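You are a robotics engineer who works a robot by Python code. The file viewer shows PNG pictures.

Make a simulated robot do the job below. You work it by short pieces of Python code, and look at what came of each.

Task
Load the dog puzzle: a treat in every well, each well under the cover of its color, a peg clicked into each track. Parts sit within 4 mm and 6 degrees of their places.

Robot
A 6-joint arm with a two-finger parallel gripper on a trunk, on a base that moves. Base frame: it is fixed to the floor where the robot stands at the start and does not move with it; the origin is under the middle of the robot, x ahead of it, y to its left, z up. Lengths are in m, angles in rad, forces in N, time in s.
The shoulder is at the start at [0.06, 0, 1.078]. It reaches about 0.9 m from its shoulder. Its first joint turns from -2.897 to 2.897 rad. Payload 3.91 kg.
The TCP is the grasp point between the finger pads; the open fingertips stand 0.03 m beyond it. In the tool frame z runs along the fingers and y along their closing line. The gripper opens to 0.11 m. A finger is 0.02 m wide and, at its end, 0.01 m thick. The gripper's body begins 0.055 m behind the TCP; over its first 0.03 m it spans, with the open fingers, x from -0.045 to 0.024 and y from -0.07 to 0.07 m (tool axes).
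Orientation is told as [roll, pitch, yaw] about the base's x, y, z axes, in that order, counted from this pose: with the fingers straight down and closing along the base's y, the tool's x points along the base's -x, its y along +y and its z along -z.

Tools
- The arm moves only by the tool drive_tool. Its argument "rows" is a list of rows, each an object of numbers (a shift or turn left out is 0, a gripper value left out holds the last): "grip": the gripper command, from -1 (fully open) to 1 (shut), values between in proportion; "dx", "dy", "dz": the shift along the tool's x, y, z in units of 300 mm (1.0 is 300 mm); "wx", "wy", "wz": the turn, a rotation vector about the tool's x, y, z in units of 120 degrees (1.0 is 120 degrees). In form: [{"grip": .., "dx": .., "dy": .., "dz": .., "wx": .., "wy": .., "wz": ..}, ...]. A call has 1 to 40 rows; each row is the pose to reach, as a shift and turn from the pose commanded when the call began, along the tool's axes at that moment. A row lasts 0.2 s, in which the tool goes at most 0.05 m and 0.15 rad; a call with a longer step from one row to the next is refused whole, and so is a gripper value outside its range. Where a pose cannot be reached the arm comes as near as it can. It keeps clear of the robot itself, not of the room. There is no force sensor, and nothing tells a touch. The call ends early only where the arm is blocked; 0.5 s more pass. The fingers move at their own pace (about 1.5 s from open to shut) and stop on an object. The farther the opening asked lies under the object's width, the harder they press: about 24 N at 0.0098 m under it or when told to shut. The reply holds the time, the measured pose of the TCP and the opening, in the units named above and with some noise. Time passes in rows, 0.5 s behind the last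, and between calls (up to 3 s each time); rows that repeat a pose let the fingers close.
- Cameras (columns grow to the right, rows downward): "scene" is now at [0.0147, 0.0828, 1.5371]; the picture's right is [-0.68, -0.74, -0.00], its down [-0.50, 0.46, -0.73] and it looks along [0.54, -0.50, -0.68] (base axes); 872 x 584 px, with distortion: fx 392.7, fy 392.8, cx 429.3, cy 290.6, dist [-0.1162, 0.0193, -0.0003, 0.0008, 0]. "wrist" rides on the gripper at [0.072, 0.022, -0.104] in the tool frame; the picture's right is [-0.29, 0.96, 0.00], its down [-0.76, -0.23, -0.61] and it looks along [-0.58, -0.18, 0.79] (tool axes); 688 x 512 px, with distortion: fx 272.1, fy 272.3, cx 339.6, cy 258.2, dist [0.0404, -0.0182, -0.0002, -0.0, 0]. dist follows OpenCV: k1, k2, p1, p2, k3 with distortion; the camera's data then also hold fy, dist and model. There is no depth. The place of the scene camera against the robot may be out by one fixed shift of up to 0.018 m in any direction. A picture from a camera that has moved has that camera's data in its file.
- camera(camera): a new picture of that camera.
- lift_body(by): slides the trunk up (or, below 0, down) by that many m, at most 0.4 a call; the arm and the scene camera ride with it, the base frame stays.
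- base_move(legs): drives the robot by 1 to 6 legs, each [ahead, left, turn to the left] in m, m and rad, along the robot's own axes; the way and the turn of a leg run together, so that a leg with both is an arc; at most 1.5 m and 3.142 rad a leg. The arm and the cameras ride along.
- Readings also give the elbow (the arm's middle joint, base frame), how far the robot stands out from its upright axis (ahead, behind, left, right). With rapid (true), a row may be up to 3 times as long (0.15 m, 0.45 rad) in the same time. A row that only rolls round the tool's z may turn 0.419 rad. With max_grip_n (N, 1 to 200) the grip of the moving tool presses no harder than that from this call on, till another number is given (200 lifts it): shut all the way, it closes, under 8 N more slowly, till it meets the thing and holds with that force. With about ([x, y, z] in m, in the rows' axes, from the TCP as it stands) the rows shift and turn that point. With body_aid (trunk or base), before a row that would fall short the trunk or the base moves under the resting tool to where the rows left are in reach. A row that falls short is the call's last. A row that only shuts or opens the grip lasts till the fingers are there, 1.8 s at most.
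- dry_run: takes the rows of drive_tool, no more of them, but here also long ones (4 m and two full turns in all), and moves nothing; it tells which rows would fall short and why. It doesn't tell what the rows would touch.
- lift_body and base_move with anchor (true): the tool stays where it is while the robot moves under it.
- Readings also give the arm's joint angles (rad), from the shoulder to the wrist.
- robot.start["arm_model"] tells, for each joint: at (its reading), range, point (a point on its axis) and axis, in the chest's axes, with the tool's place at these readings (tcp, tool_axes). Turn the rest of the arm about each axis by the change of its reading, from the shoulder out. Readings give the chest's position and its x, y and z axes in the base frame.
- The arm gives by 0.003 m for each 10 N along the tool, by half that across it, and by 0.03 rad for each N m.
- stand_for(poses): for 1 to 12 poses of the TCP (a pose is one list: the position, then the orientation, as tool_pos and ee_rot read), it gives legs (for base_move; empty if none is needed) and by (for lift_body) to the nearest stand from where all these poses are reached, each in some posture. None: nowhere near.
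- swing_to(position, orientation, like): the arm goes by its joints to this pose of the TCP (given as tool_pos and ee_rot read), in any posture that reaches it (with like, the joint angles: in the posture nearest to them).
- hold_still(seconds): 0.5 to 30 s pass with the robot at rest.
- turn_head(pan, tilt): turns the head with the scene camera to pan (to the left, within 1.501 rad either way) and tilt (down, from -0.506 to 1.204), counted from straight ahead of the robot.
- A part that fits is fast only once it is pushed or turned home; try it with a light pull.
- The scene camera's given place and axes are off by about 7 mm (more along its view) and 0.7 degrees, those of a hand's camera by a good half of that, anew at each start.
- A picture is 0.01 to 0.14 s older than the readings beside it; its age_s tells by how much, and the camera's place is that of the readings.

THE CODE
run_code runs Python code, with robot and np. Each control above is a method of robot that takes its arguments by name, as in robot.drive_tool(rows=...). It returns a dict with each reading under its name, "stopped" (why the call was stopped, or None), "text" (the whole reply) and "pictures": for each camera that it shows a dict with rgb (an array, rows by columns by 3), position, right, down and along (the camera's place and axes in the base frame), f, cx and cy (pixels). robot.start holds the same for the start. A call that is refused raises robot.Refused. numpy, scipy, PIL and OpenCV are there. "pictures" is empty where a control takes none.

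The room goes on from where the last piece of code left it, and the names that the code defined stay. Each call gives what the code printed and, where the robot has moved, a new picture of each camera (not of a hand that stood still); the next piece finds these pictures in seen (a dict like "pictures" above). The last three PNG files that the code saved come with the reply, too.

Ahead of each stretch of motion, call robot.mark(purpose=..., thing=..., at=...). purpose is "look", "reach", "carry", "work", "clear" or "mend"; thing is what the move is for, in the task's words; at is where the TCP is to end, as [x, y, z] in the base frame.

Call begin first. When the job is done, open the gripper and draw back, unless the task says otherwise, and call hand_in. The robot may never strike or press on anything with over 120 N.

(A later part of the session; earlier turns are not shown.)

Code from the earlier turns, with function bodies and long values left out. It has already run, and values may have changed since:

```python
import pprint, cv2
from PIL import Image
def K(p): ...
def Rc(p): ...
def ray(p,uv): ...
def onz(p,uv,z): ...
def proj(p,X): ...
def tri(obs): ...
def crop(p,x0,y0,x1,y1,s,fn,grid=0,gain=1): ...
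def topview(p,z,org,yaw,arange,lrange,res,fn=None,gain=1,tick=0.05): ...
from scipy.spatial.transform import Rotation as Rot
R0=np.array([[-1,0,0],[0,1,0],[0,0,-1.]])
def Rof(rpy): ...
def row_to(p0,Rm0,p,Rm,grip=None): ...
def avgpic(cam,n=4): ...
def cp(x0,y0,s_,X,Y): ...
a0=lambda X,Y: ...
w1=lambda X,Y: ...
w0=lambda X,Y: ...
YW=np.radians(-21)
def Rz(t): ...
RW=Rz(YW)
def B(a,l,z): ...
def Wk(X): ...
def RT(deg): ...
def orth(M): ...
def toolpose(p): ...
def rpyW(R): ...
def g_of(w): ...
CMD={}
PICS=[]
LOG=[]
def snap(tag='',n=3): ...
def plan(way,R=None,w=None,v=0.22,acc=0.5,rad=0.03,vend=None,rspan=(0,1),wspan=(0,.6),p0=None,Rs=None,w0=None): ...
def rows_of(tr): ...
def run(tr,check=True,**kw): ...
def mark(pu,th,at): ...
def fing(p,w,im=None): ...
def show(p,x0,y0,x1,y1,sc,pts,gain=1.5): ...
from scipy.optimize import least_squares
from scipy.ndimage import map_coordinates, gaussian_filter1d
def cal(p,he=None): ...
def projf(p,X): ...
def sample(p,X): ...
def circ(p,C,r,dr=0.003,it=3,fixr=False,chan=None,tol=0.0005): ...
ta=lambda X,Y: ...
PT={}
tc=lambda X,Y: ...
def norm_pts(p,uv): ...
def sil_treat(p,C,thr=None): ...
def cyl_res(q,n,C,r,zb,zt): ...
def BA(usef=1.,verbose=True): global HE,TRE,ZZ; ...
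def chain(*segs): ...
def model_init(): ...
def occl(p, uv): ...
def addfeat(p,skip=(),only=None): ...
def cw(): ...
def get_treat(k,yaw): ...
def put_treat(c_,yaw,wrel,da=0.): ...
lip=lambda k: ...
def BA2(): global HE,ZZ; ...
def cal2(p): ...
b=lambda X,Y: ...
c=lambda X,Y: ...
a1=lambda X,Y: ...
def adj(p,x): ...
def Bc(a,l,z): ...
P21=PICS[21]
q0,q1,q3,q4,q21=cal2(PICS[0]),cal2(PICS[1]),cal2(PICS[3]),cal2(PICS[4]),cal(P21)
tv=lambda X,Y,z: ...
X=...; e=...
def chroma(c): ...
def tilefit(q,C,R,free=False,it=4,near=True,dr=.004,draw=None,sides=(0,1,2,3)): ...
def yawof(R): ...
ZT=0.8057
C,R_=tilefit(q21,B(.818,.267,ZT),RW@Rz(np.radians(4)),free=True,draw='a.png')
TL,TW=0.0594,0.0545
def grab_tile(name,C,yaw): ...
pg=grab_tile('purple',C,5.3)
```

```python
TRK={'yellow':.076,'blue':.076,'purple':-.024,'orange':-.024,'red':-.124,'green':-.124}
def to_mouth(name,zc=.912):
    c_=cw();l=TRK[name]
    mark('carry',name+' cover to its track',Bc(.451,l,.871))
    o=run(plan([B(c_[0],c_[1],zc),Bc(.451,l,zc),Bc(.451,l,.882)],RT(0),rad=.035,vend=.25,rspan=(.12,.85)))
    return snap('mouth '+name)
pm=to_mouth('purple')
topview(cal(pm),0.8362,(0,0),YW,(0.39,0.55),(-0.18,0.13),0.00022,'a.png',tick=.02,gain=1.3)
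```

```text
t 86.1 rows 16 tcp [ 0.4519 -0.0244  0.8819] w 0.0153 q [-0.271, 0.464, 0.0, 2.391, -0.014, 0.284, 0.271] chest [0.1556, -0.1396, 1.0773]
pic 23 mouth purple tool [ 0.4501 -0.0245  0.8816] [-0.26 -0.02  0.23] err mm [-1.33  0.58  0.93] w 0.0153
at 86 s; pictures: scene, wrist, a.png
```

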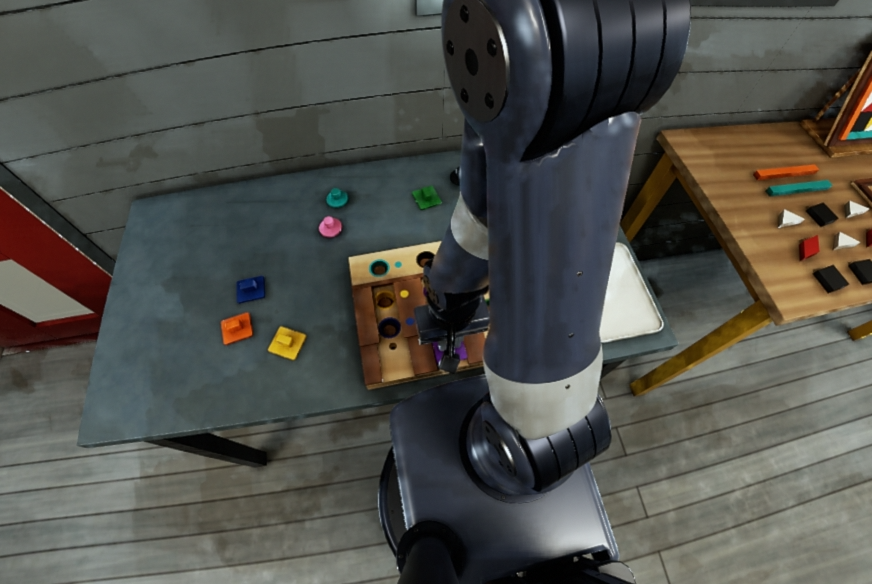

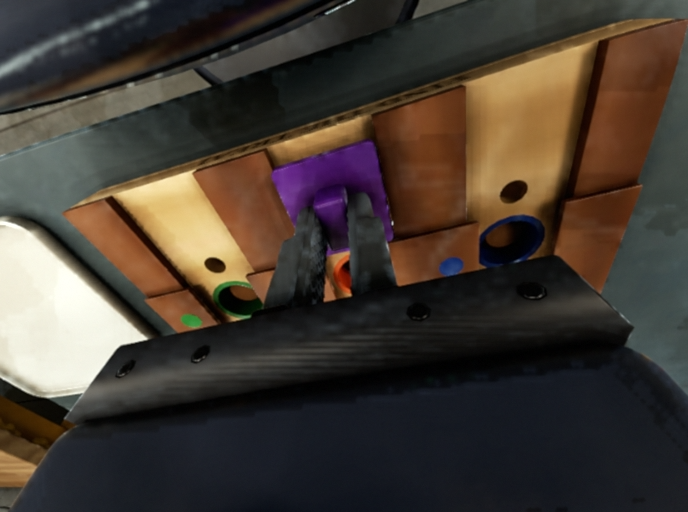

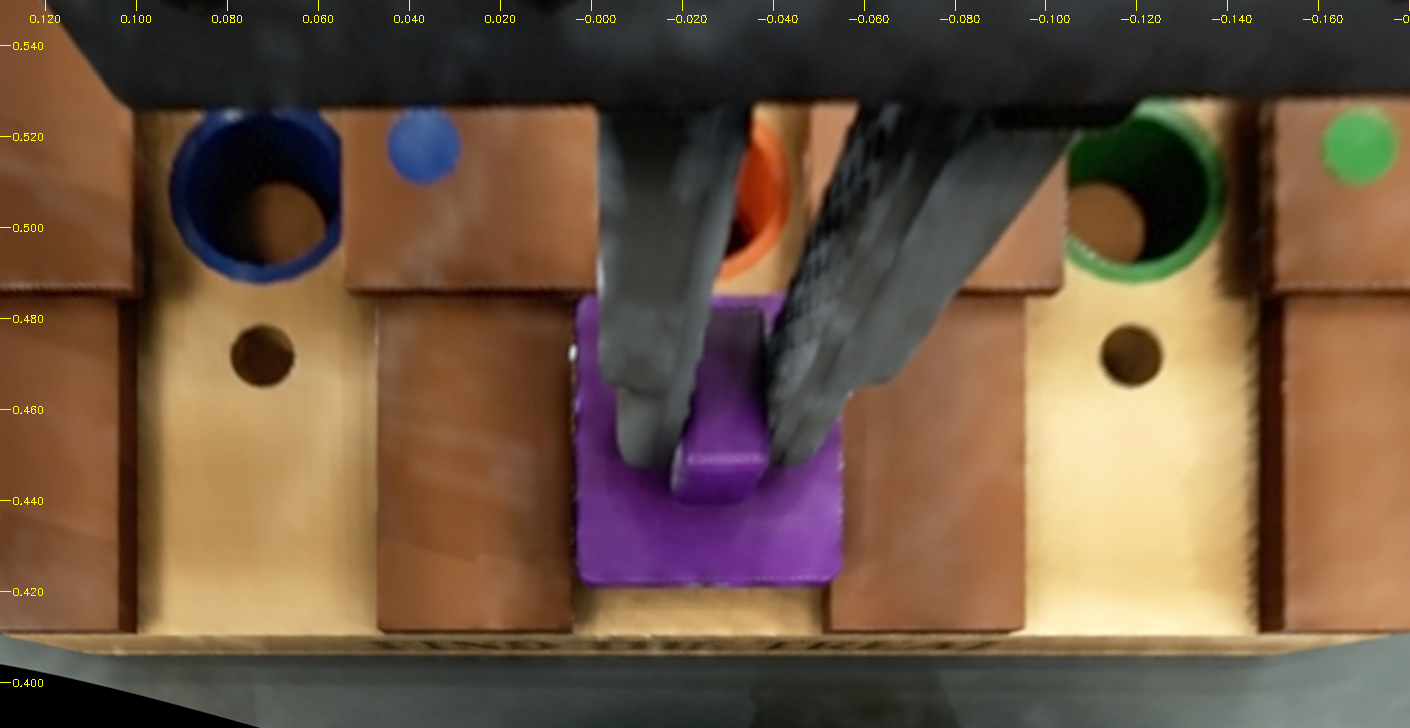

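```python
ZF,ZR,ZL=0.8292,0.8362,0.8400
def bl(a,l): return l-0.0010*(a-.476)*0.7   # tiny yaw of the board
LINES=[]
for l in(.076,-.024,-.124):
    for sg in(1,-1):
        LINES.append((B(.417,l+sg*.0286,ZR),B(.480,l+sg*.0286,ZR),'rail'))
        LINES.append((B(.492,l+sg*.0227,ZL),B(.600,l+sg*.0227,ZL),'lip'))
def in_view(q,X,p):
    c=(X-q['position'])@Rc(q);uv=projf(q,X)
    ok=(c[...,2]>.02)&(np.hypot(c[...,0],c[...,1])<1.55*c[...,2])&(uv[...,0]>4)&(uv[...,0]<683)&(uv[...,1]>4)
    ok&=uv[...,1]<np.where(uv[...,0]<560,338-(uv[...,0]-120)*0.195,250+(uv[...,0]-560)*1.0)-3
    # fingers
    w=p['width']/2
    for sy in(1,-1):
        V=np.array([[x,sy*(w+y),z] for x in(-.012,.012) for y,z in[(-.0005,.031),(.014,.031),(-.0005,-.055),(.03,-.055),(.021,.012)]])
        H=cv2.convexHull(projf(q,p['tp']+V@p['tR'].T).astype('f4'))
        ok&=np.array([cv2.pointPolygonTest(H,(float(u),float(v)),False)<0 for u,v in uv.reshape(-1,2)]).reshape(ok.shape)
    return ok
COVERED=set()
def locate(p,verbose=False):
    q=cal(p);cs=[]
    for k in [k for k in PT if k[0] in 'dh' and k not in COVERED]:
        r=.0079 if k[0]=='d' else .0073
        if not in_view(q,PT[k][None],p)[0]: continue
        c=circ(q,PT[k],r,dr=.0022)
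        if c and c['inl']>.72 and abs(c['r']-r)<.0005 and np.linalg.norm(c['C']-PT[k])<.003: cs.append((k,c['uv']))
    tp,tR=p['tp'],p['tR'];x=np.zeros(6);E=[]
    mk=lambda x:cal(dict(p,tp=tp+x[:3],tR=Rot.from_rotvec(x[3:]).as_matrix()@tR))
    def f(x):
        q=mk(x);r=[(projf(q,PT[k])-uv)/.12 for k,uv in cs]
        for A,n,z in E:
            d=n@Rc(q).T;X=q['position']+d*((z-q['position'][2])/d[:,2])[:,None];r.append((Wk(X)[:,1]-A)/.0006)
        return np.concatenate(r+[x[:3]/.0007,x[3:]/.0007])
    so=least_squares(f,x,loss='soft_l1',x_scale=.001);x=so.x;q=mk(x)
    lv=RW[:,1];rr=np.arange(-.002,.002,.0001);info=[]
    for A,Bq,kind in LINES:
        X=A+(Bq-A)*np.linspace(0,1,20)[:,None];ok=in_view(q,X,p)
        if ok.sum()<6: continue
        X=X[ok];S=sample(q,X[:,None]+lv*rr[None,:,None]);G=np.linalg.norm(gaussian_filter1d(S,3,axis=1,order=1),axis=2);G[:,:4]=0;G[:,-4:]=0
        if np.isnan(G).any(): continue
        k=G.argmax(1);m=G.max(1);w=np.maximum(G-.6*m[:,None],0)*(np.abs(np.arange(len(rr))[None]-k[:,None])<10);re=(w*rr).sum(1)/w.sum(1)
        g=(np.abs(re-np.median(re))<.00035)&(np.abs(re)<.0009)
        if g.sum()<6 or g.mean()<.5: continue
        info.append((kind,round(Wk(A)[1],3),round(np.median(re)*1e3,2),int(g.sum())))
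        Xe=X[g]+lv*re[g,None];E.append((bl(Wk(X[g])[:,0],Wk(A)[1]),norm_pts(p,projf(q,Xe)),A[2]))
    so=least_squares(f,x,loss='soft_l1',x_scale=.001);x=so.x;sd=np.sqrt(np.diag(np.linalg.inv(so.jac.T@so.jac)))
    p['tp2']=tp+x[:3];p['tR2']=Rot.from_rotvec(x[3:]).as_matrix()@tR
    if verbose: print(info)
    print('  located',Wk(p['tp2']),rpyW(p['tR2']).round(2),'sd',(sd[:3]*1e3).round(2),[k for k,_ in cs],'res',np.abs(so.fun[:2*len(cs)]).max().round(1) if cs else None,'| true-cmd',(Wk(p['tp2']-p['cmd'][0])*1e3).round(2))
    return p
def inhand(p,h=.0371,draw=None):
    q=cal2(p);tp,tR=p.get('tp2',p['tp']),p.get('tR2',p['tR'])
    Cn,Rn=tilefit(q,tp+tR@[0,0,h],tR@R0,free=True,draw=draw,dr=.0025)
    print('  tile',Wk(Cn),round(yawof(Rn),2),'in hand mm',(tR.T@(Cn-tp)*1e3).round(2),'yaw',(yawof(Rn)-rpyW(tR)[2]).round(2))
    return Cn,Rn
locate(pm,True);Cn,Rn=inhand(pm,draw='a.png')
```

```text
[('rail', np.float64(0.105), np.float64(-0.24), 20), ('rail', np.float64(0.047), np.float64(0.03), 20), ('rail', np.float64(-0.095), np.float64(0.01), 19), ('rail', np.float64(-0.153), np.float64(0.22), 19)]
  located [ 0.451  -0.0243  0.8818] [-0.25 -0.01  0.19] sd [0.11 0.09 0.08] ['hole3', 'd_blue', 'hole1'] res 2.4 | true-cmd [-0.36  0.79  1.05]
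  tile fit: inliers per side [27, 21, 12, 27] sd mm 0.12 L,W 0.0606 0.0549
  tile [ 0.4499 -0.0244  0.8447] 0.24 in hand mm [ 1.17  0.1  37.1 ] yaw 0.05
at 86 s; pictures: a.png
```

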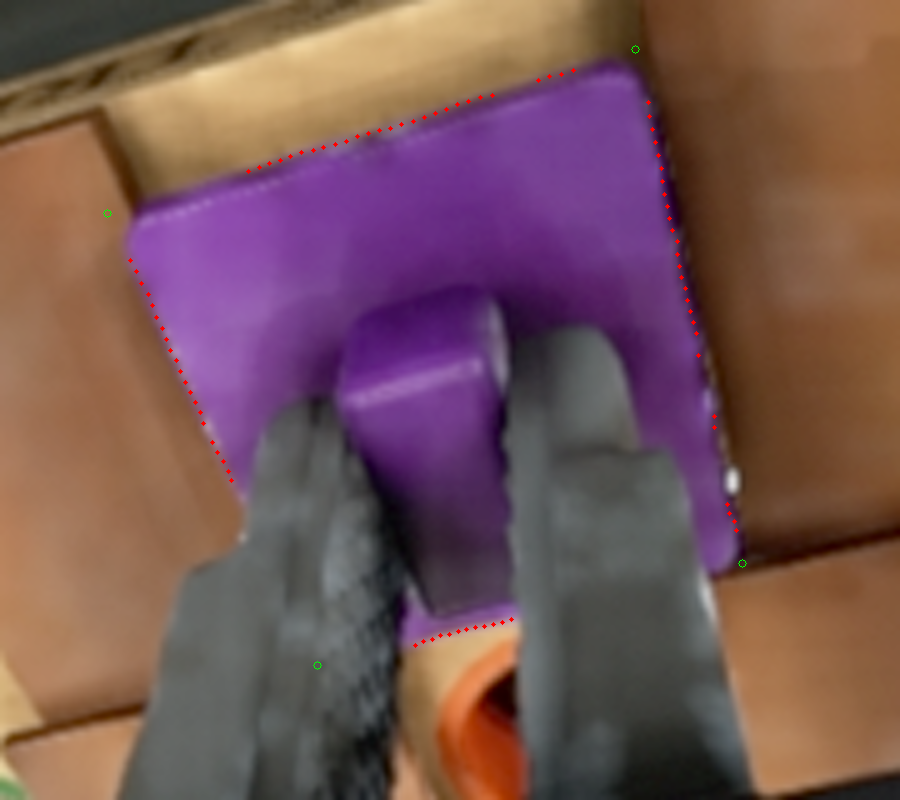

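```python
def corr(p): return Wk(p['tp2']-p['cmd'][0])
e=corr(pm)
T=B(*(np.array([.4525,-.0241,.8713])-e))
mark('carry','purple cover to its track',T)
o=run(plan([T],RT(-0.2),vend=.08))
pd=snap('down purple');locate(pd,True);inhand(pd,draw='a.png');
```

```text
t 87.0 rows 2 tcp [ 0.453  -0.0252  0.8717] w 0.0153 q [-0.262, 0.511, 0.0, 2.388, -0.007, 0.241, 0.262] chest [0.1556, -0.1395, 1.0773]
pic 24 down purple tool [ 0.4524 -0.0261  0.8723] [-0.19 -0.05  0.04] err mm [-0.44 -1.18  2.08] w 0.0153
[('rail', np.float64(0.105), np.float64(-0.22), 20), ('rail', np.float64(0.047), np.float64(0.16), 20), ('rail', np.float64(0.005), np.float64(-0.1), 11), ('rail', np.float64(-0.053), np.float64(0.18), 6), ('rail', np.float64(-0.095), np.float64(-0.02), 19), ('rail', np.float64(-0.153), np.float64(0.14), 19)]
  located [ 0.4524 -0.0249  0.8724] [-0.13 -0.04 -0.17] sd [0.09 0.1  0.07] ['hole3', 'hole1'] res 1.3 | true-cmd [-0.51 -0.    2.15]
  tile fit: inliers per side [38, 16, 12, 34] sd mm 0.08 L,W 0.0607 0.0553
  tile [ 0.4511 -0.0253  0.8353] -0.06 in hand mm [ 1.23 -0.31 37.1 ] yaw 0.12
at 87 s; pictures: scene, wrist, a.png
```

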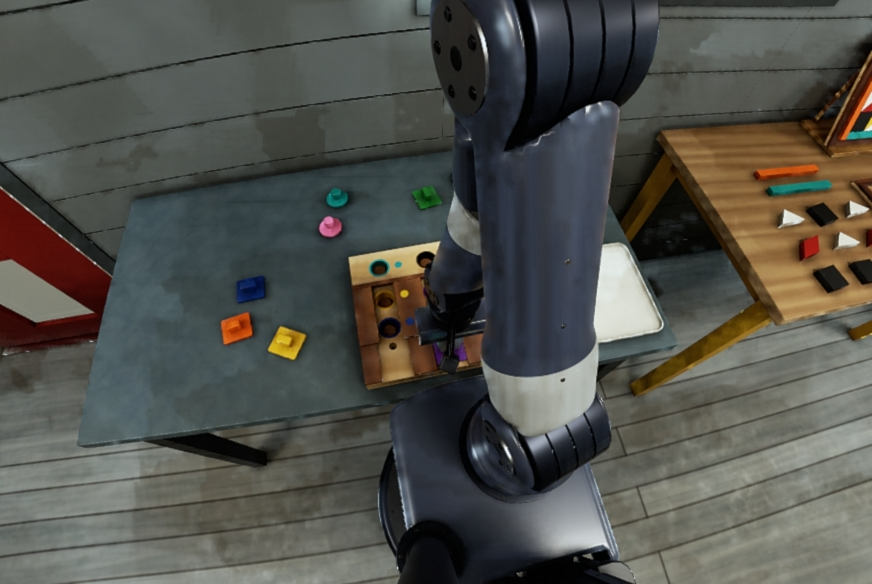

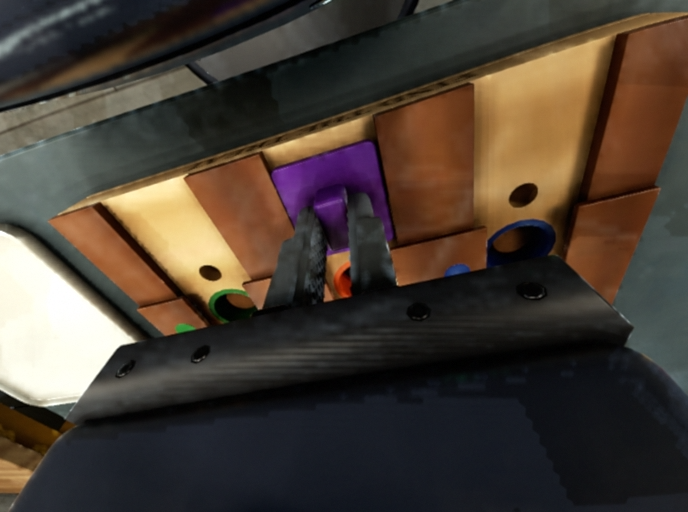

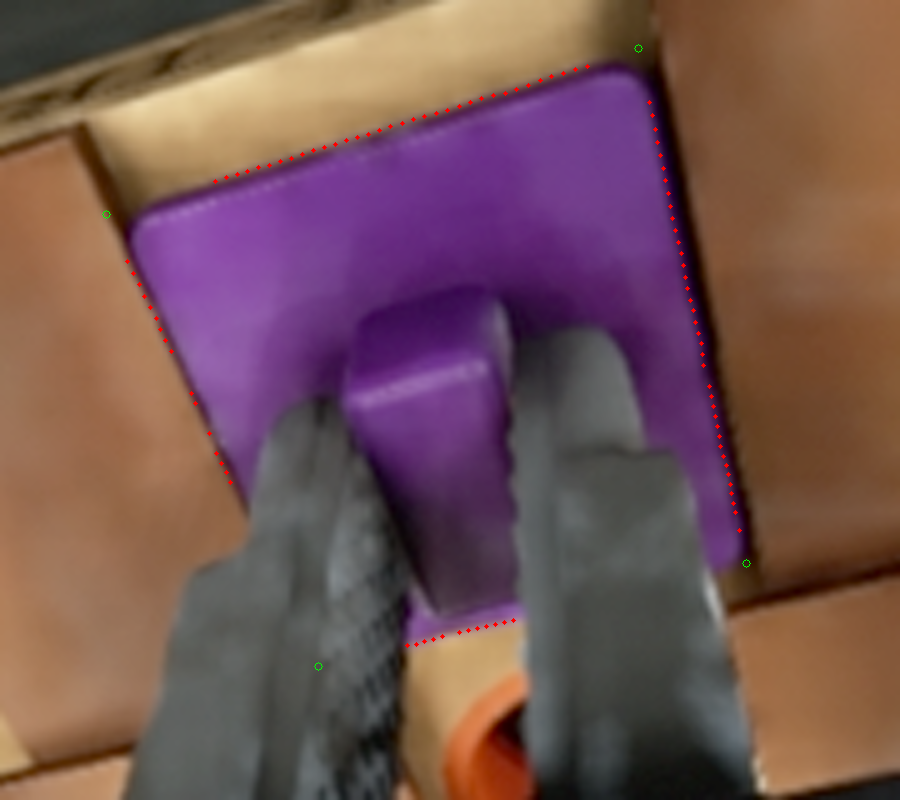

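```python
def shift(pa,pb,x0,y0,x1,y1):
    A=cv2.cvtColor(pa['rgb'],cv2.COLOR_RGB2GRAY).astype('f4');Bb=cv2.cvtColor(pb['rgb'],cv2.COLOR_RGB2GRAY).astype('f4')
    M=np.array([[1,0,x0],[0,1,y0]],'f4')
    try: cc,M=cv2.findTransformECC(A[y0:y1,x0:x1].copy(),Bb,M,cv2.MOTION_TRANSLATION,(3,100,1e-6),None,1)
    except Exception as ex: return None
    return round(cc,3),(M[:,2]-[x0,y0]).round(2)
for n,bx in [('handle',(313,183,348,215)),('finger R',(348,190,380,240)),('finger L',(290,205,322,250)),('body',(400,298,440,326))]:
    print(n,shift(pg,pm,*bx),shift(pm,pd,*bx))
Image.fromarray(np.hstack([show(x,255,130,410,270,5,[],1.7) for x in (pm,pd)])).save('a.png')
```

```text
handle (0.878, array([0.57, 0.31])) (0.956, array([-0.05,  0.22]))
finger R (0.868, array([-0.03, -0.06])) (0.969, array([0.27, 0.52]))
finger L (0.391, array([0.28, 1.57])) (0.928, array([0.26, 0.14]))
body (0.84, array([0.27, 0.01])) (0.991, array([-0.03,  0.01]))
at 87 s; pictures: a.png
```

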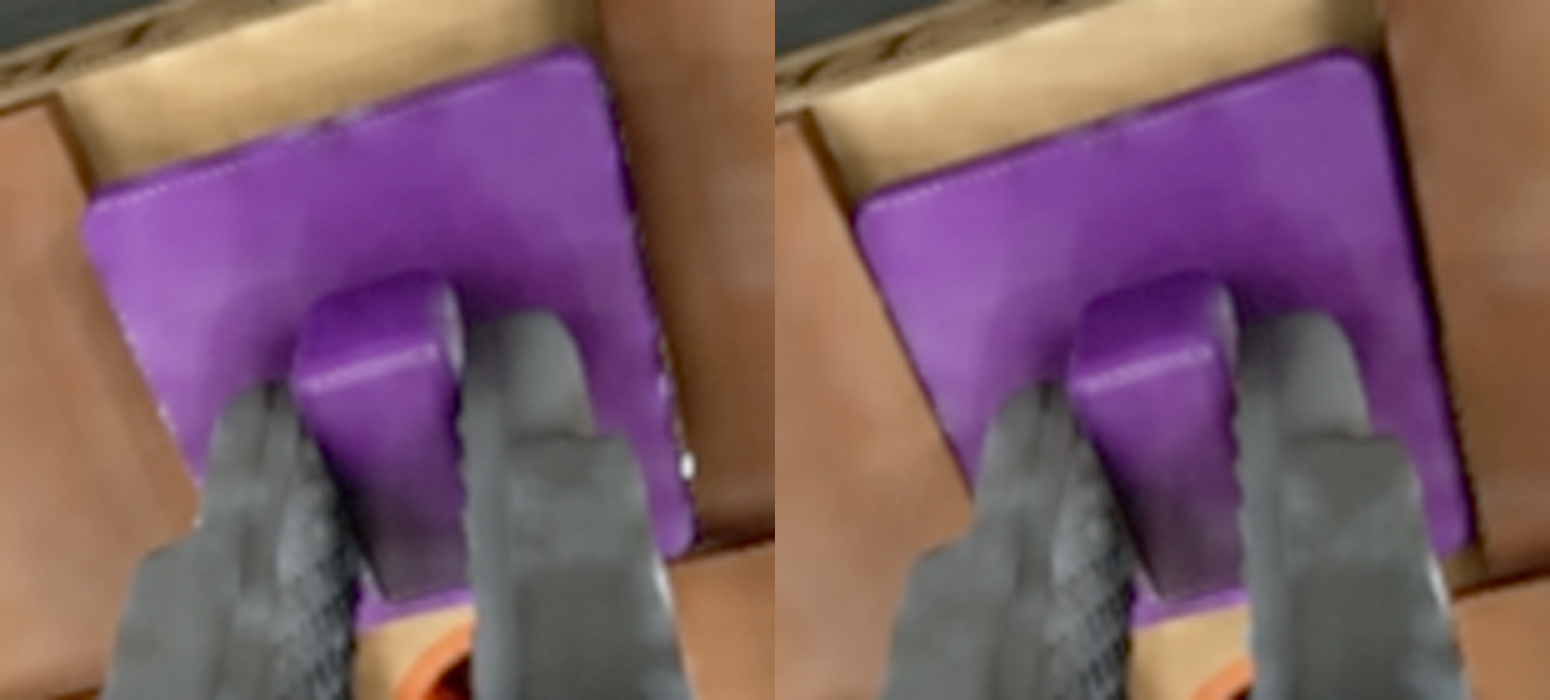

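```python
c_=cw()
T=B(.467,c_[1]+.0007,c_[2]-.0008)
mark('work','slide the purple cover over its well',Bc(.5765,-.024,.8715))
o=run(plan([B(c_[0]+.002,c_[1]+.0007,c_[2]-.0008),T],RT(-0.1),v=.04,rad=.001))
pe=snap('entry purple');locate(pe,True);inhand(pe,draw='a.png');print(shift(pm,pe,313,183,348,215))
```

```text
t 87.6 rows 2 tcp [ 0.466  -0.0229  0.8719] w 0.0153 q [-0.251, 0.522, 0.0, 2.349, -0.005, 0.269, 0.25] chest [0.1554, -0.1396, 1.0774]
pic 25 entry purple tool [ 0.4653 -0.0243  0.8723] [-0.06  0.11 -0.17] err mm [-1.7  -0.15  2.84] w 0.0153
[('rail', np.float64(0.105), np.float64(-0.13), 20), ('lip', np.float64(0.099), np.float64(-0.07), 7), ('rail', np.float64(0.047), np.float64(0.15), 20), ('rail', np.float64(0.005), np.float64(-0.14), 11), ('rail', np.float64(-0.053), np.float64(0.03), 13), ('rail', np.float64(-0.095), np.float64(-0.05), 20), ('rail', np.float64(-0.153), np.float64(0.14), 20)]
  located [ 0.4652 -0.0242  0.8724] [-0.08  0.11 -0.2 ] sd [0.08 0.07 0.06] ['d_green', 'hole3', 'd_blue', 'hole1'] res 2.1 | true-cmd [-1.83  0.01  2.93]
  tile fit: inliers per side [31, 20, 7, 30] sd mm 0.07 L,W 0.0607 0.0559
  tile [ 0.4639 -0.0251  0.8353] -0.33 in hand mm [ 1.15 -0.85 37.1 ] yaw -0.14
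(0.945, array([-0.19,  0.45]))
at 88 s; pictures: scene, wrist, a.png
```

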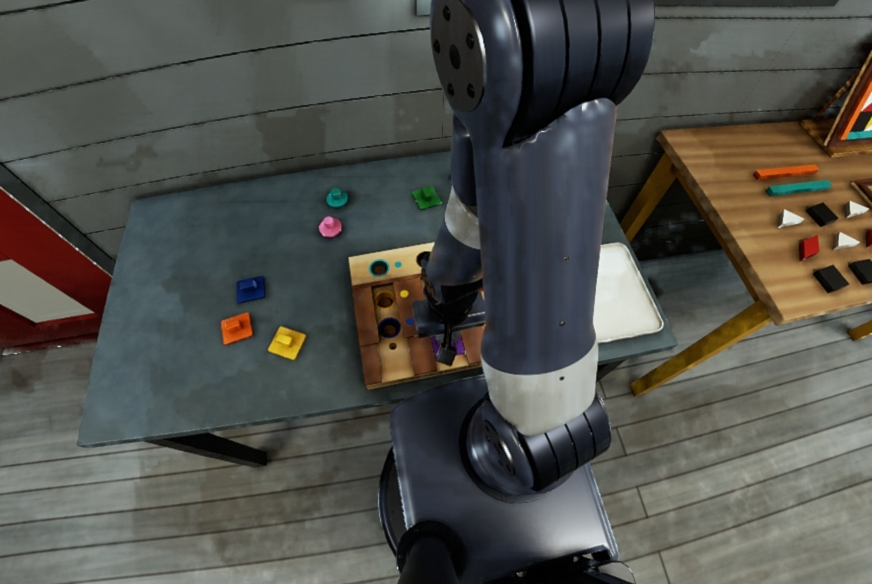

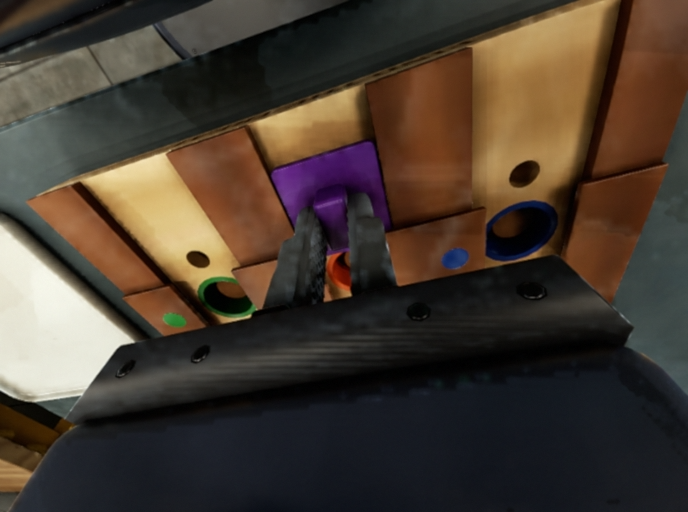

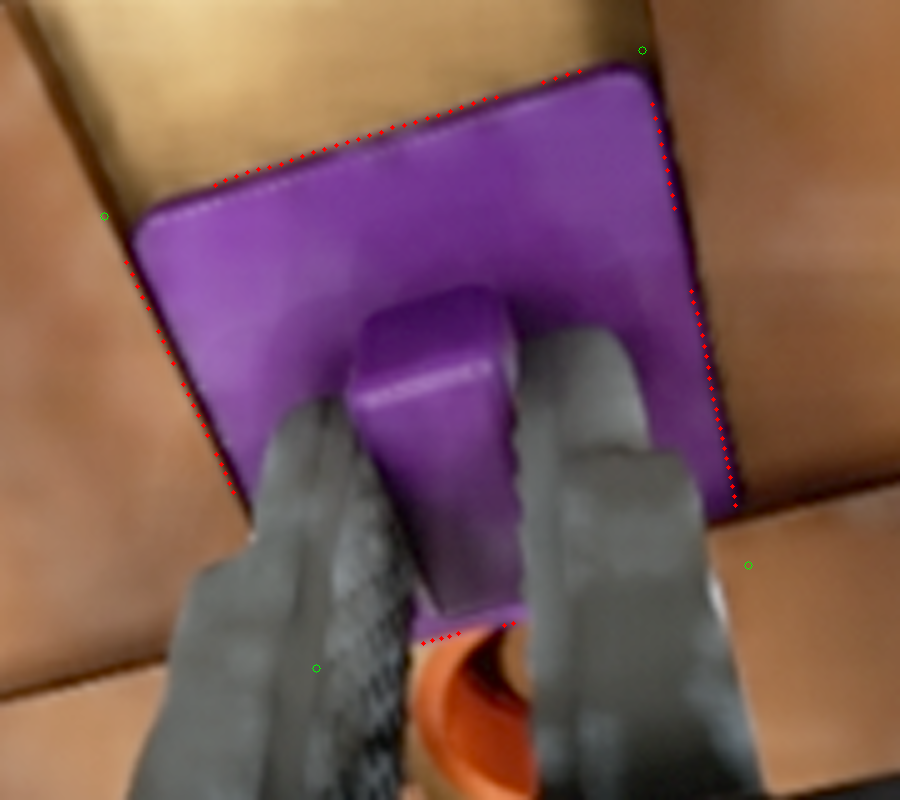

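```python
c_=cw()
T=B(.5772,c_[1]-.0002,c_[2]+.001)
mark('work','slide the purple cover over its well',T)
o=run(plan([B(c_[0]+.01,c_[1],c_[2]+.001),T],v=.10,vend=.12,rad=.005))
pf=snap('home purple');COVERED|=set();locate(pf,True);print(shift(pm,pf,313,183,348,215))
topview(cal2(pf),0.8350,(0,0),YW,(0.50,0.64),(-0.10,0.06),0.00016,'a.png',tick=.01,gain=1.4);
```

```text
t 89.7 rows 8 tcp [ 0.5782 -0.0234  0.8715] w 0.0153 q [-0.169, 0.642, 0.0, 2.009, -0.003, 0.489, 0.168] chest [0.1558, -0.1397, 1.0773]
pic 26 home purple tool [ 0.5768 -0.025   0.8718] [-0.2   0.07 -0.17] err mm [-0.38 -0.59  1.34] w 0.0153
[('lip', np.float64(0.099), np.float64(-0.04), 13), ('lip', np.float64(0.053), np.float64(0.16), 10), ('lip', np.float64(-0.001), np.float64(-0.12), 9), ('lip', np.float64(-0.047), np.float64(-0.02), 12), ('lip', np.float64(-0.101), np.float64(-0.1), 14), ('lip', np.float64(-0.147), np.float64(0.08), 20)]
  located [ 0.5765 -0.0239  0.8723] [-0.19  0.07 -0.22] sd [0.04 0.04 0.07] ['d_green', 'd_red', 'd_orange', 'hole3', 'd_yellow', 'd_blue'] res 1.9 | true-cmd [-0.66  0.52  1.82]
(0.88, array([-0.74, -0.13]))
at 90 s; pictures: scene, wrist, a.png
```

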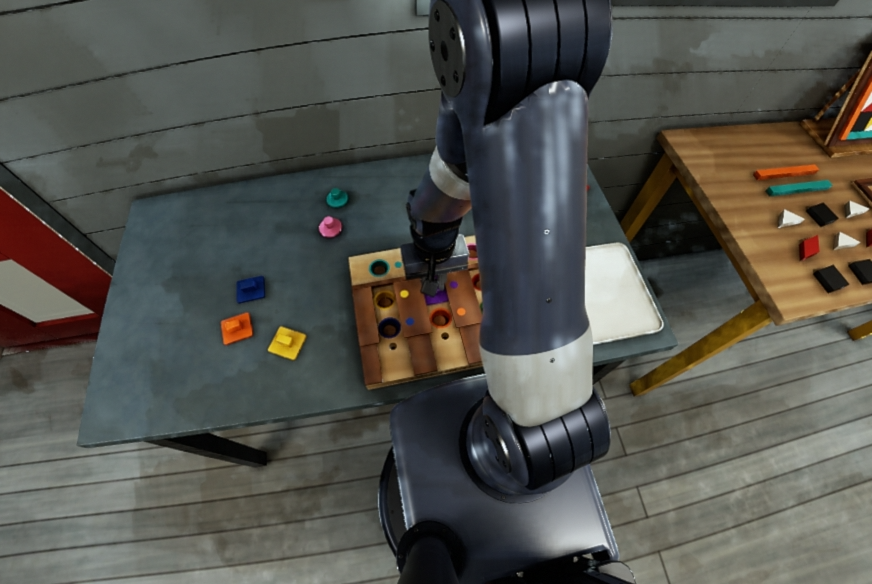

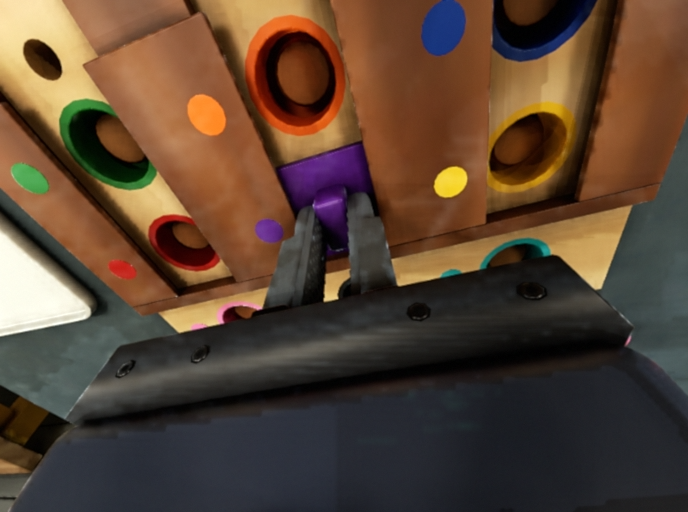

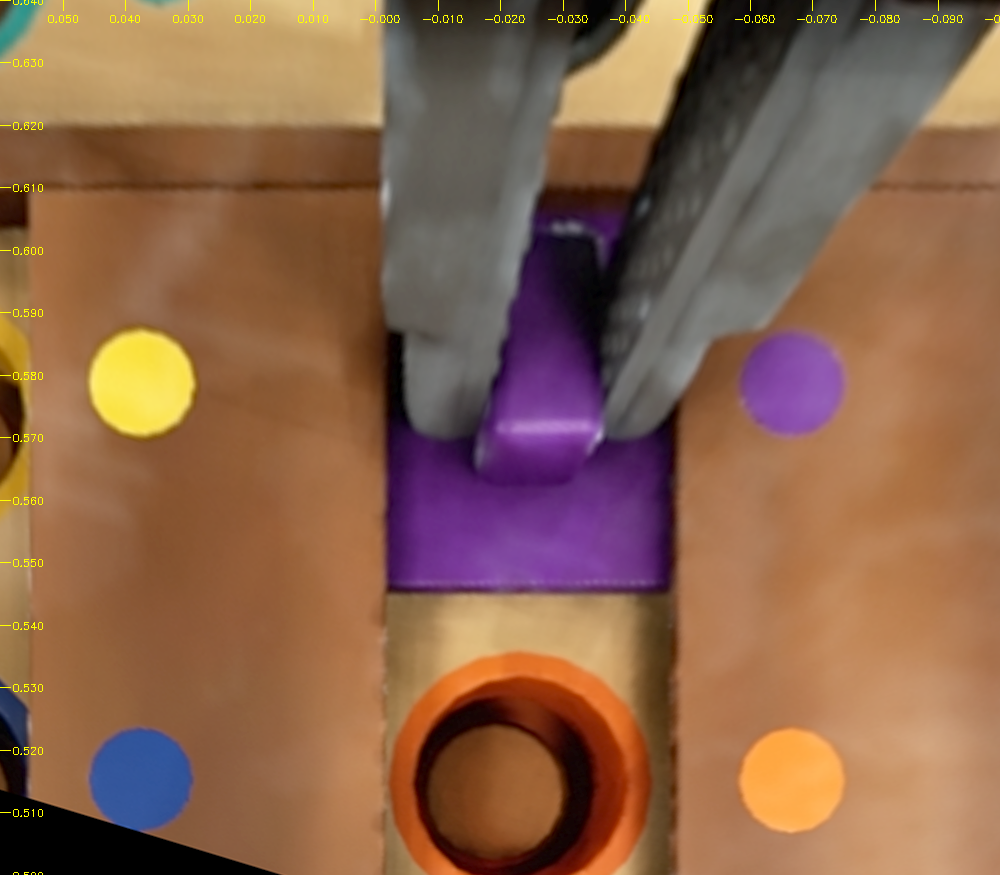

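```python
def release(th,w):
    mark('clear',th,CMD['p']);return run(chain(float(w)))
def pre_tile(name,a,l,yaw,zc=.91):
    c_=cw();d=np.array([np.cos(np.radians(yaw)),np.sin(np.radians(yaw))]);pa,pl=np.array([a,l])-.013*d
    mark('reach',name+' cover',B(a,l,.843))
    o=run(plan([B(c_[0],c_[1],zc),Bc(pa,pl,zc),Bc(pa,pl,.886)],RT(yaw),0.030,rad=.035,vend=.3,rspan=(.15,.95)))
    p=snap('pre '+name)
    C,R_=tilefit(cal(p),B(a,l,ZT),RW@Rz(np.radians(yaw)),free=True,draw='a.png');print(Wk(C),yawof(R_))
    return C,yawof(R_)
release('purple cover',0.030)
C,y=pre_tile('orange',.5876,.3838,-80.5)
```

```text
t 90.2 rows 1 tcp [ 0.5773 -0.0245  0.8712] w 0.0299 q [-0.169, 0.642, 0.0, 2.012, -0.005, 0.487, 0.168] chest [0.1559, -0.1397, 1.0773]
t 93.4 rows 13 tcp [0.5865 0.3983 0.885 ] w 0.0299 q [-0.97, 1.047, 0.0, 1.051, 0.002, 1.042, 2.367] chest [0.1563, -0.1403, 1.0775]
pic 27 pre orange tool [0.5846 0.3978 0.8839] [ -0.1    0.02 -80.59] err mm [-1.29  2.3  -0.79] w 0.0299
  tile fit: inliers per side [21, 40, 26, 34] sd mm 0.13 L,W 0.0596 0.0544
[0.5886 0.3849 0.8057] -80.62036227958377
at 93 s; pictures: scene, wrist, a.png
```

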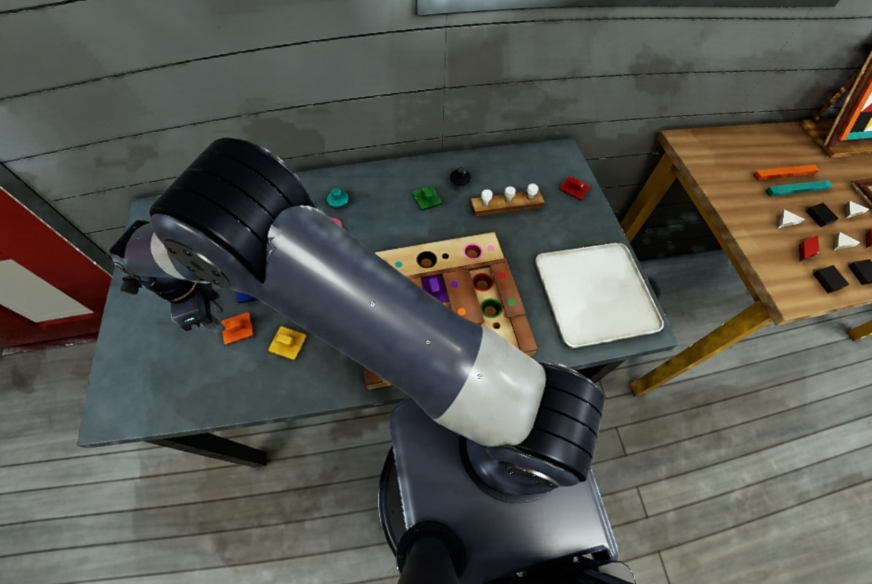

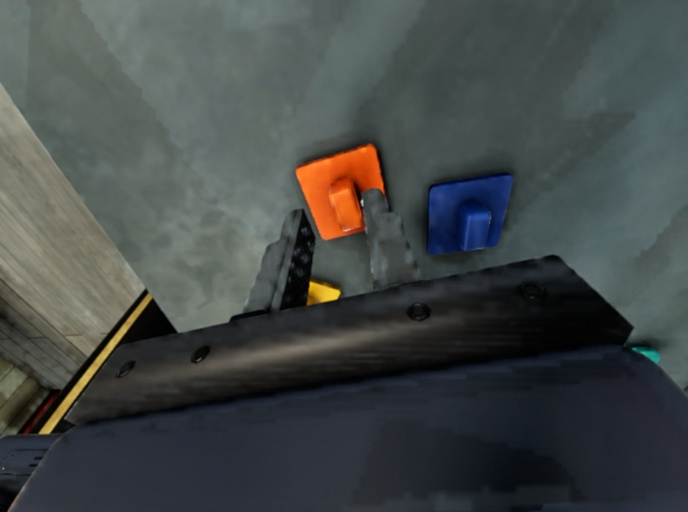

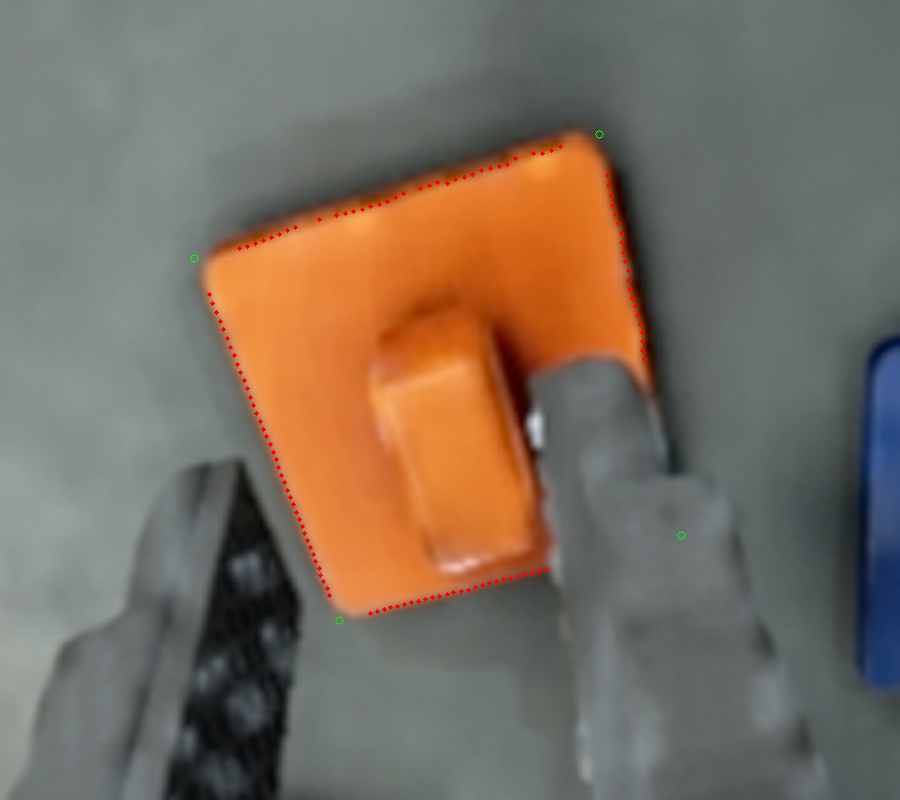

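```python
Cb,Rb=tilefit(cal(PICS[27]),B(.676,.355,ZT),RW@Rz(np.radians(-89)),free=True);print('blue',Wk(Cb),yawof(Rb))
pg=grab_tile('orange',C,y)
def zgrasp(pg): return np.mean([pg['tp'][2],LOG[-1]['tool_pos'][2],pg['cmd'][0][2]+.0011])
zg=zgrasp(pg);print(zg)
assert 0.013<pg['width']<0.0175
pm=to_mouth('orange');locate(pm);Cn,Rn=inhand(pm,h=zg-ZT,draw='b.png')
```

```text
tile fit: inliers per side [40, 31, 28, 40] sd mm 0.15 L,W 0.0594 0.0541
blue [0.6751 0.3571 0.8057] -87.7692257332056
t 95.1 rows 5 tcp [0.5893 0.385  0.8423] w 0.0151 q [-0.953, 1.107, 0.0, 1.086, 0.002, 0.951, 2.346] chest [0.1564, -0.1403, 1.0775]
pic 28 grip orange tool [0.5889 0.3842 0.8418] [ -0.23  -0.14 -80.49] err mm [-0.13  0.32  0.06] w 0.0151
  tile fit: inliers per side [40, 19, 9, 32] sd mm 0.13 L,W 0.0594 0.0542
  tile [0.5892 0.384  0.8057] -79.96558909750925 in hand mm [-0.13  0.43 36.06] yaw 0.53
0.8422871679652418
t 98.5 rows 15 tcp [ 0.4499 -0.025   0.881 ] w 0.0151 q [-0.257, 0.463, 0.0, 2.395, 0.014, 0.288, 0.236] chest [0.1551, -0.1402, 1.0773]
pic 29 mouth orange tool [ 0.4497 -0.0255  0.8813] [ 0.11  0.26 -0.15] err mm [-1.65 -0.38  0.63] w 0.0151
  located [ 0.4495 -0.0257  0.8819] [ 0.13  0.27 -0.21] sd [0.1  0.09 0.07] ['hole3', 'd_blue', 'hole1'] res 1.7 | true-cmd [-1.91 -0.64  1.25]
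  tile fit: inliers per side [40, 20, 3, 39] sd mm 0.11 L,W 0.0592 0.0546
  tile [ 0.4497 -0.0253  0.8454] 0.13 in hand mm [-0.4   0.34 36.59] yaw 0.34
at 99 s; pictures: scene, wrist, a.png, b.png
```

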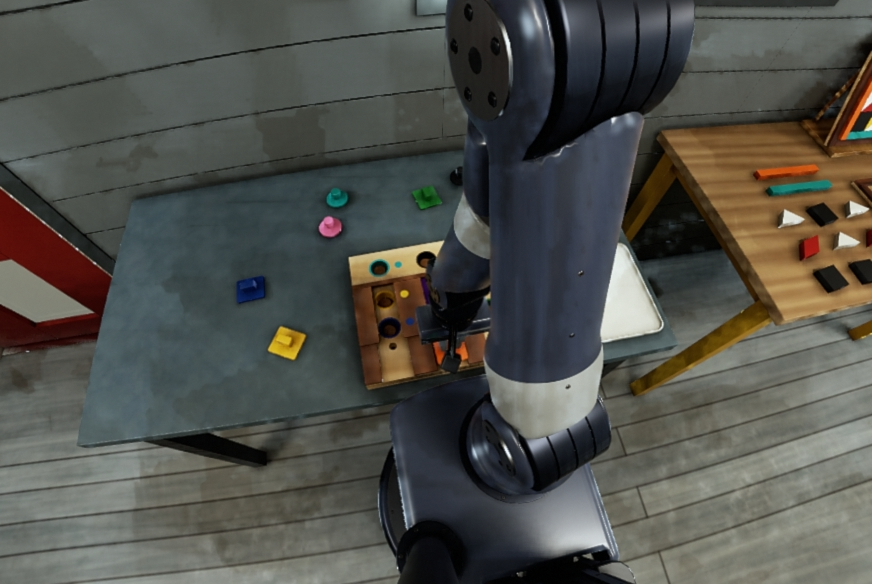

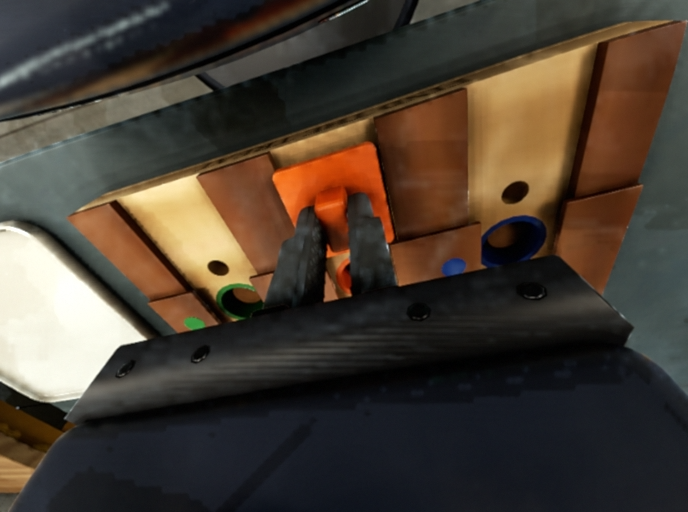

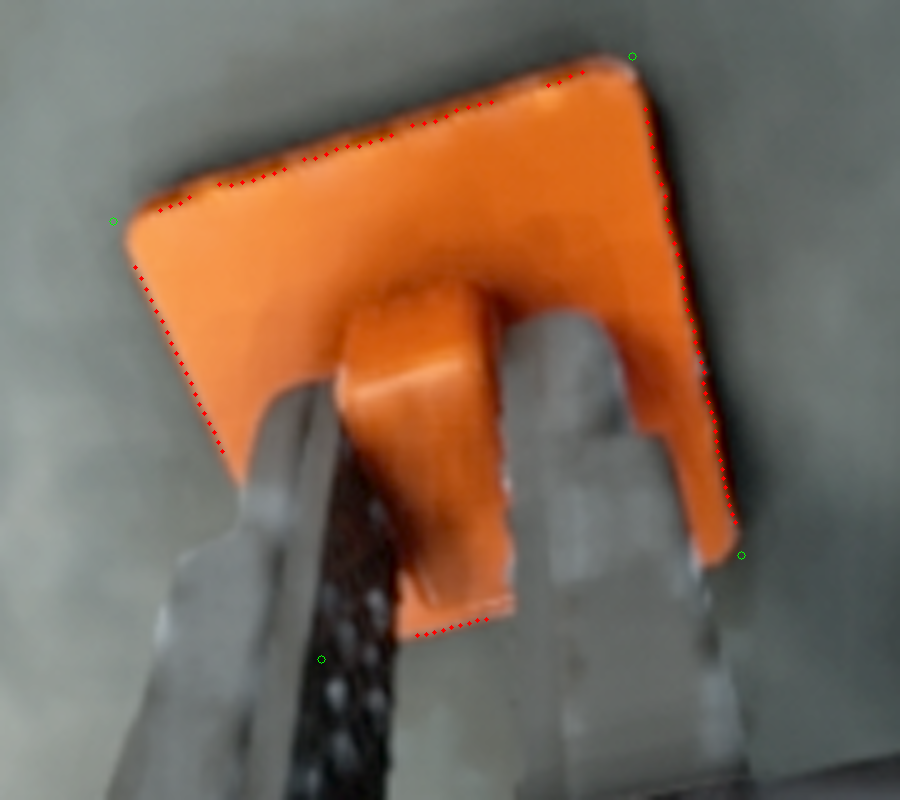

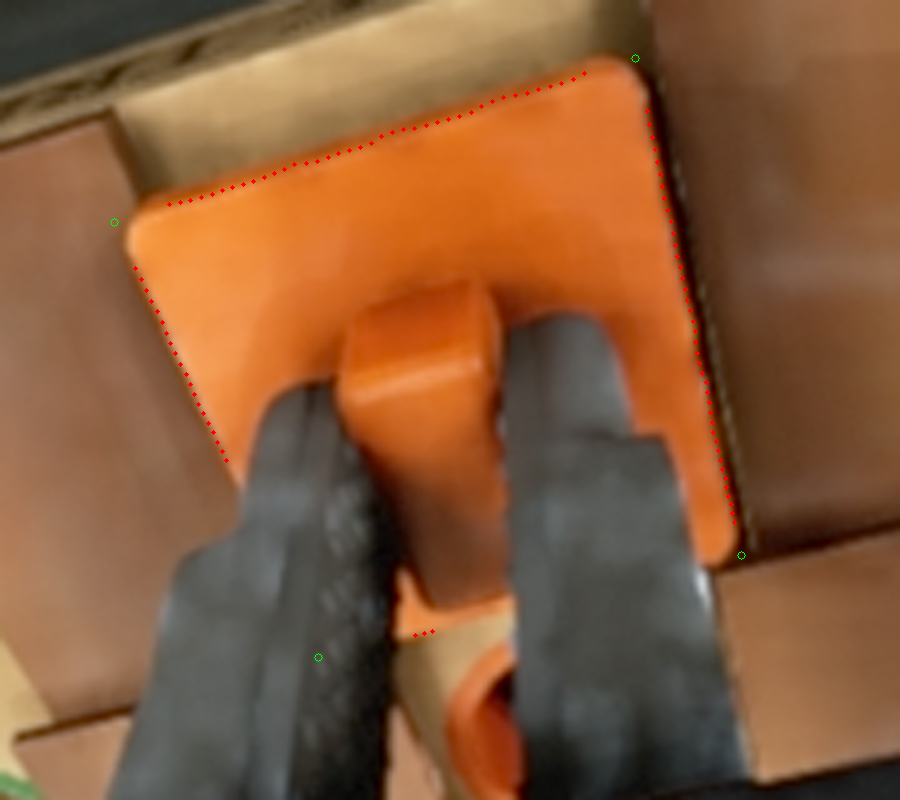

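```python
HOME={'yellow':.5761,'purple':.576,'red':.576,'blue':.5151,'orange':.515,'green':.5149}
def seat_tile(name,pm,Cn,Rn,zg,l0=None):
    e=corr(pm);off=Wk(Cn-pm['tp2']);l=TRK[name]
    el=e[1] if l0 is None else .5*(e[1]+l0)
    yc=rpyW(CMD['R'])[2]-0.5*(yawof(Rn)+rpyW(pm['tR2'])[2])*0.6-0.05
    zc=zg+.030-.0011-.0007
    T=B(.4520-off[0]-.5*e[0],l-.5*off[1]-el,zc)
    mark('carry',name+' cover to its track',T)
    run(plan([T],RT(yc),vend=.08))
    pd=snap('down '+name);locate(pd);print('  expected contact',round(zg+.030,4),'shift',shift(pm,pd,313,183,348,215))
    ok=pd['tp2'][2]<zg+.030+.0009 and abs(Wk(pd['tp2'])[1]-l)<.0016
    return pd,ok,off
def slide_tile(name,pd,off):
    c_=cw();e=corr(pd);l=TRK[name];dl=l-Wk(pd['tp2'])[1];z=pd['tp2'][2]-.0011-.0006
    T=B(HOME[name]-off[0]+.0003,c_[1]+dl-.0002,z)
    mark('work','slide the %s cover over its well'%name,T)
    run(plan([B(c_[0]+.003,c_[1]+dl,z),T],v=.09,acc=.15,vend=.12,rad=.002))
    pf=snap('home '+name);locate(pf)
    topview(cal2(pf),0.8350,(0,0),YW,(HOME[name]-.06,HOME[name]+.05),(l-.07,l+.07),0.00016,'a.png',tick=.01,gain=1.4)
    return pf
pd,ok,off=seat_tile('orange',pm,Cn,Rn,zg,0.0001);print(ok,off)
if ok: pf=slide_tile('orange',pd,off)
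```

```text
t 99.2 rows 2 tcp [ 0.453  -0.0244  0.8722] w 0.0151 q [-0.262, 0.51, 0.0, 2.388, 0.01, 0.246, 0.244] chest [0.155, -0.1401, 1.0774]
pic 30 down orange tool [ 0.4516 -0.0235  0.8729] [ 0.16  0.19 -0.2 ] err mm [-1.14  0.44  2.42] w 0.0151
  located [ 0.452  -0.0245  0.8729] [ 0.17  0.19 -0.23] sd [0.08 0.08 0.07] ['hole3', 'hole1'] res 1.1 | true-cmd [-0.72 -0.59  2.38]
  expected contact 0.8723 shift (0.992, array([0.07, 0.2 ]))
True [ 0.0002  0.0004 -0.0366]
t 100.8 rows 6 tcp [ 0.5157 -0.0221  0.8723] w 0.0151 q [-0.208, 0.564, 0.0, 2.203, 0.002, 0.372, 0.199] chest [0.1553, -0.1403, 1.0773]
pic 31 home orange tool [ 0.5153 -0.0224  0.8741] [ 0.01 -0.14 -0.08] err mm [0.21 1.16 2.9 ] w 0.0151
  located [ 0.515  -0.0233  0.8733] [-0.   -0.1  -0.26] sd [0.06 0.05 0.06] ['d_green', 'd_orange', 'hole3', 'd_blue', 'hole1', 'hole2'] res 2.4 | true-cmd [-0.11  0.33  2.18]
at 101 s; pictures: scene, wrist, a.png
```

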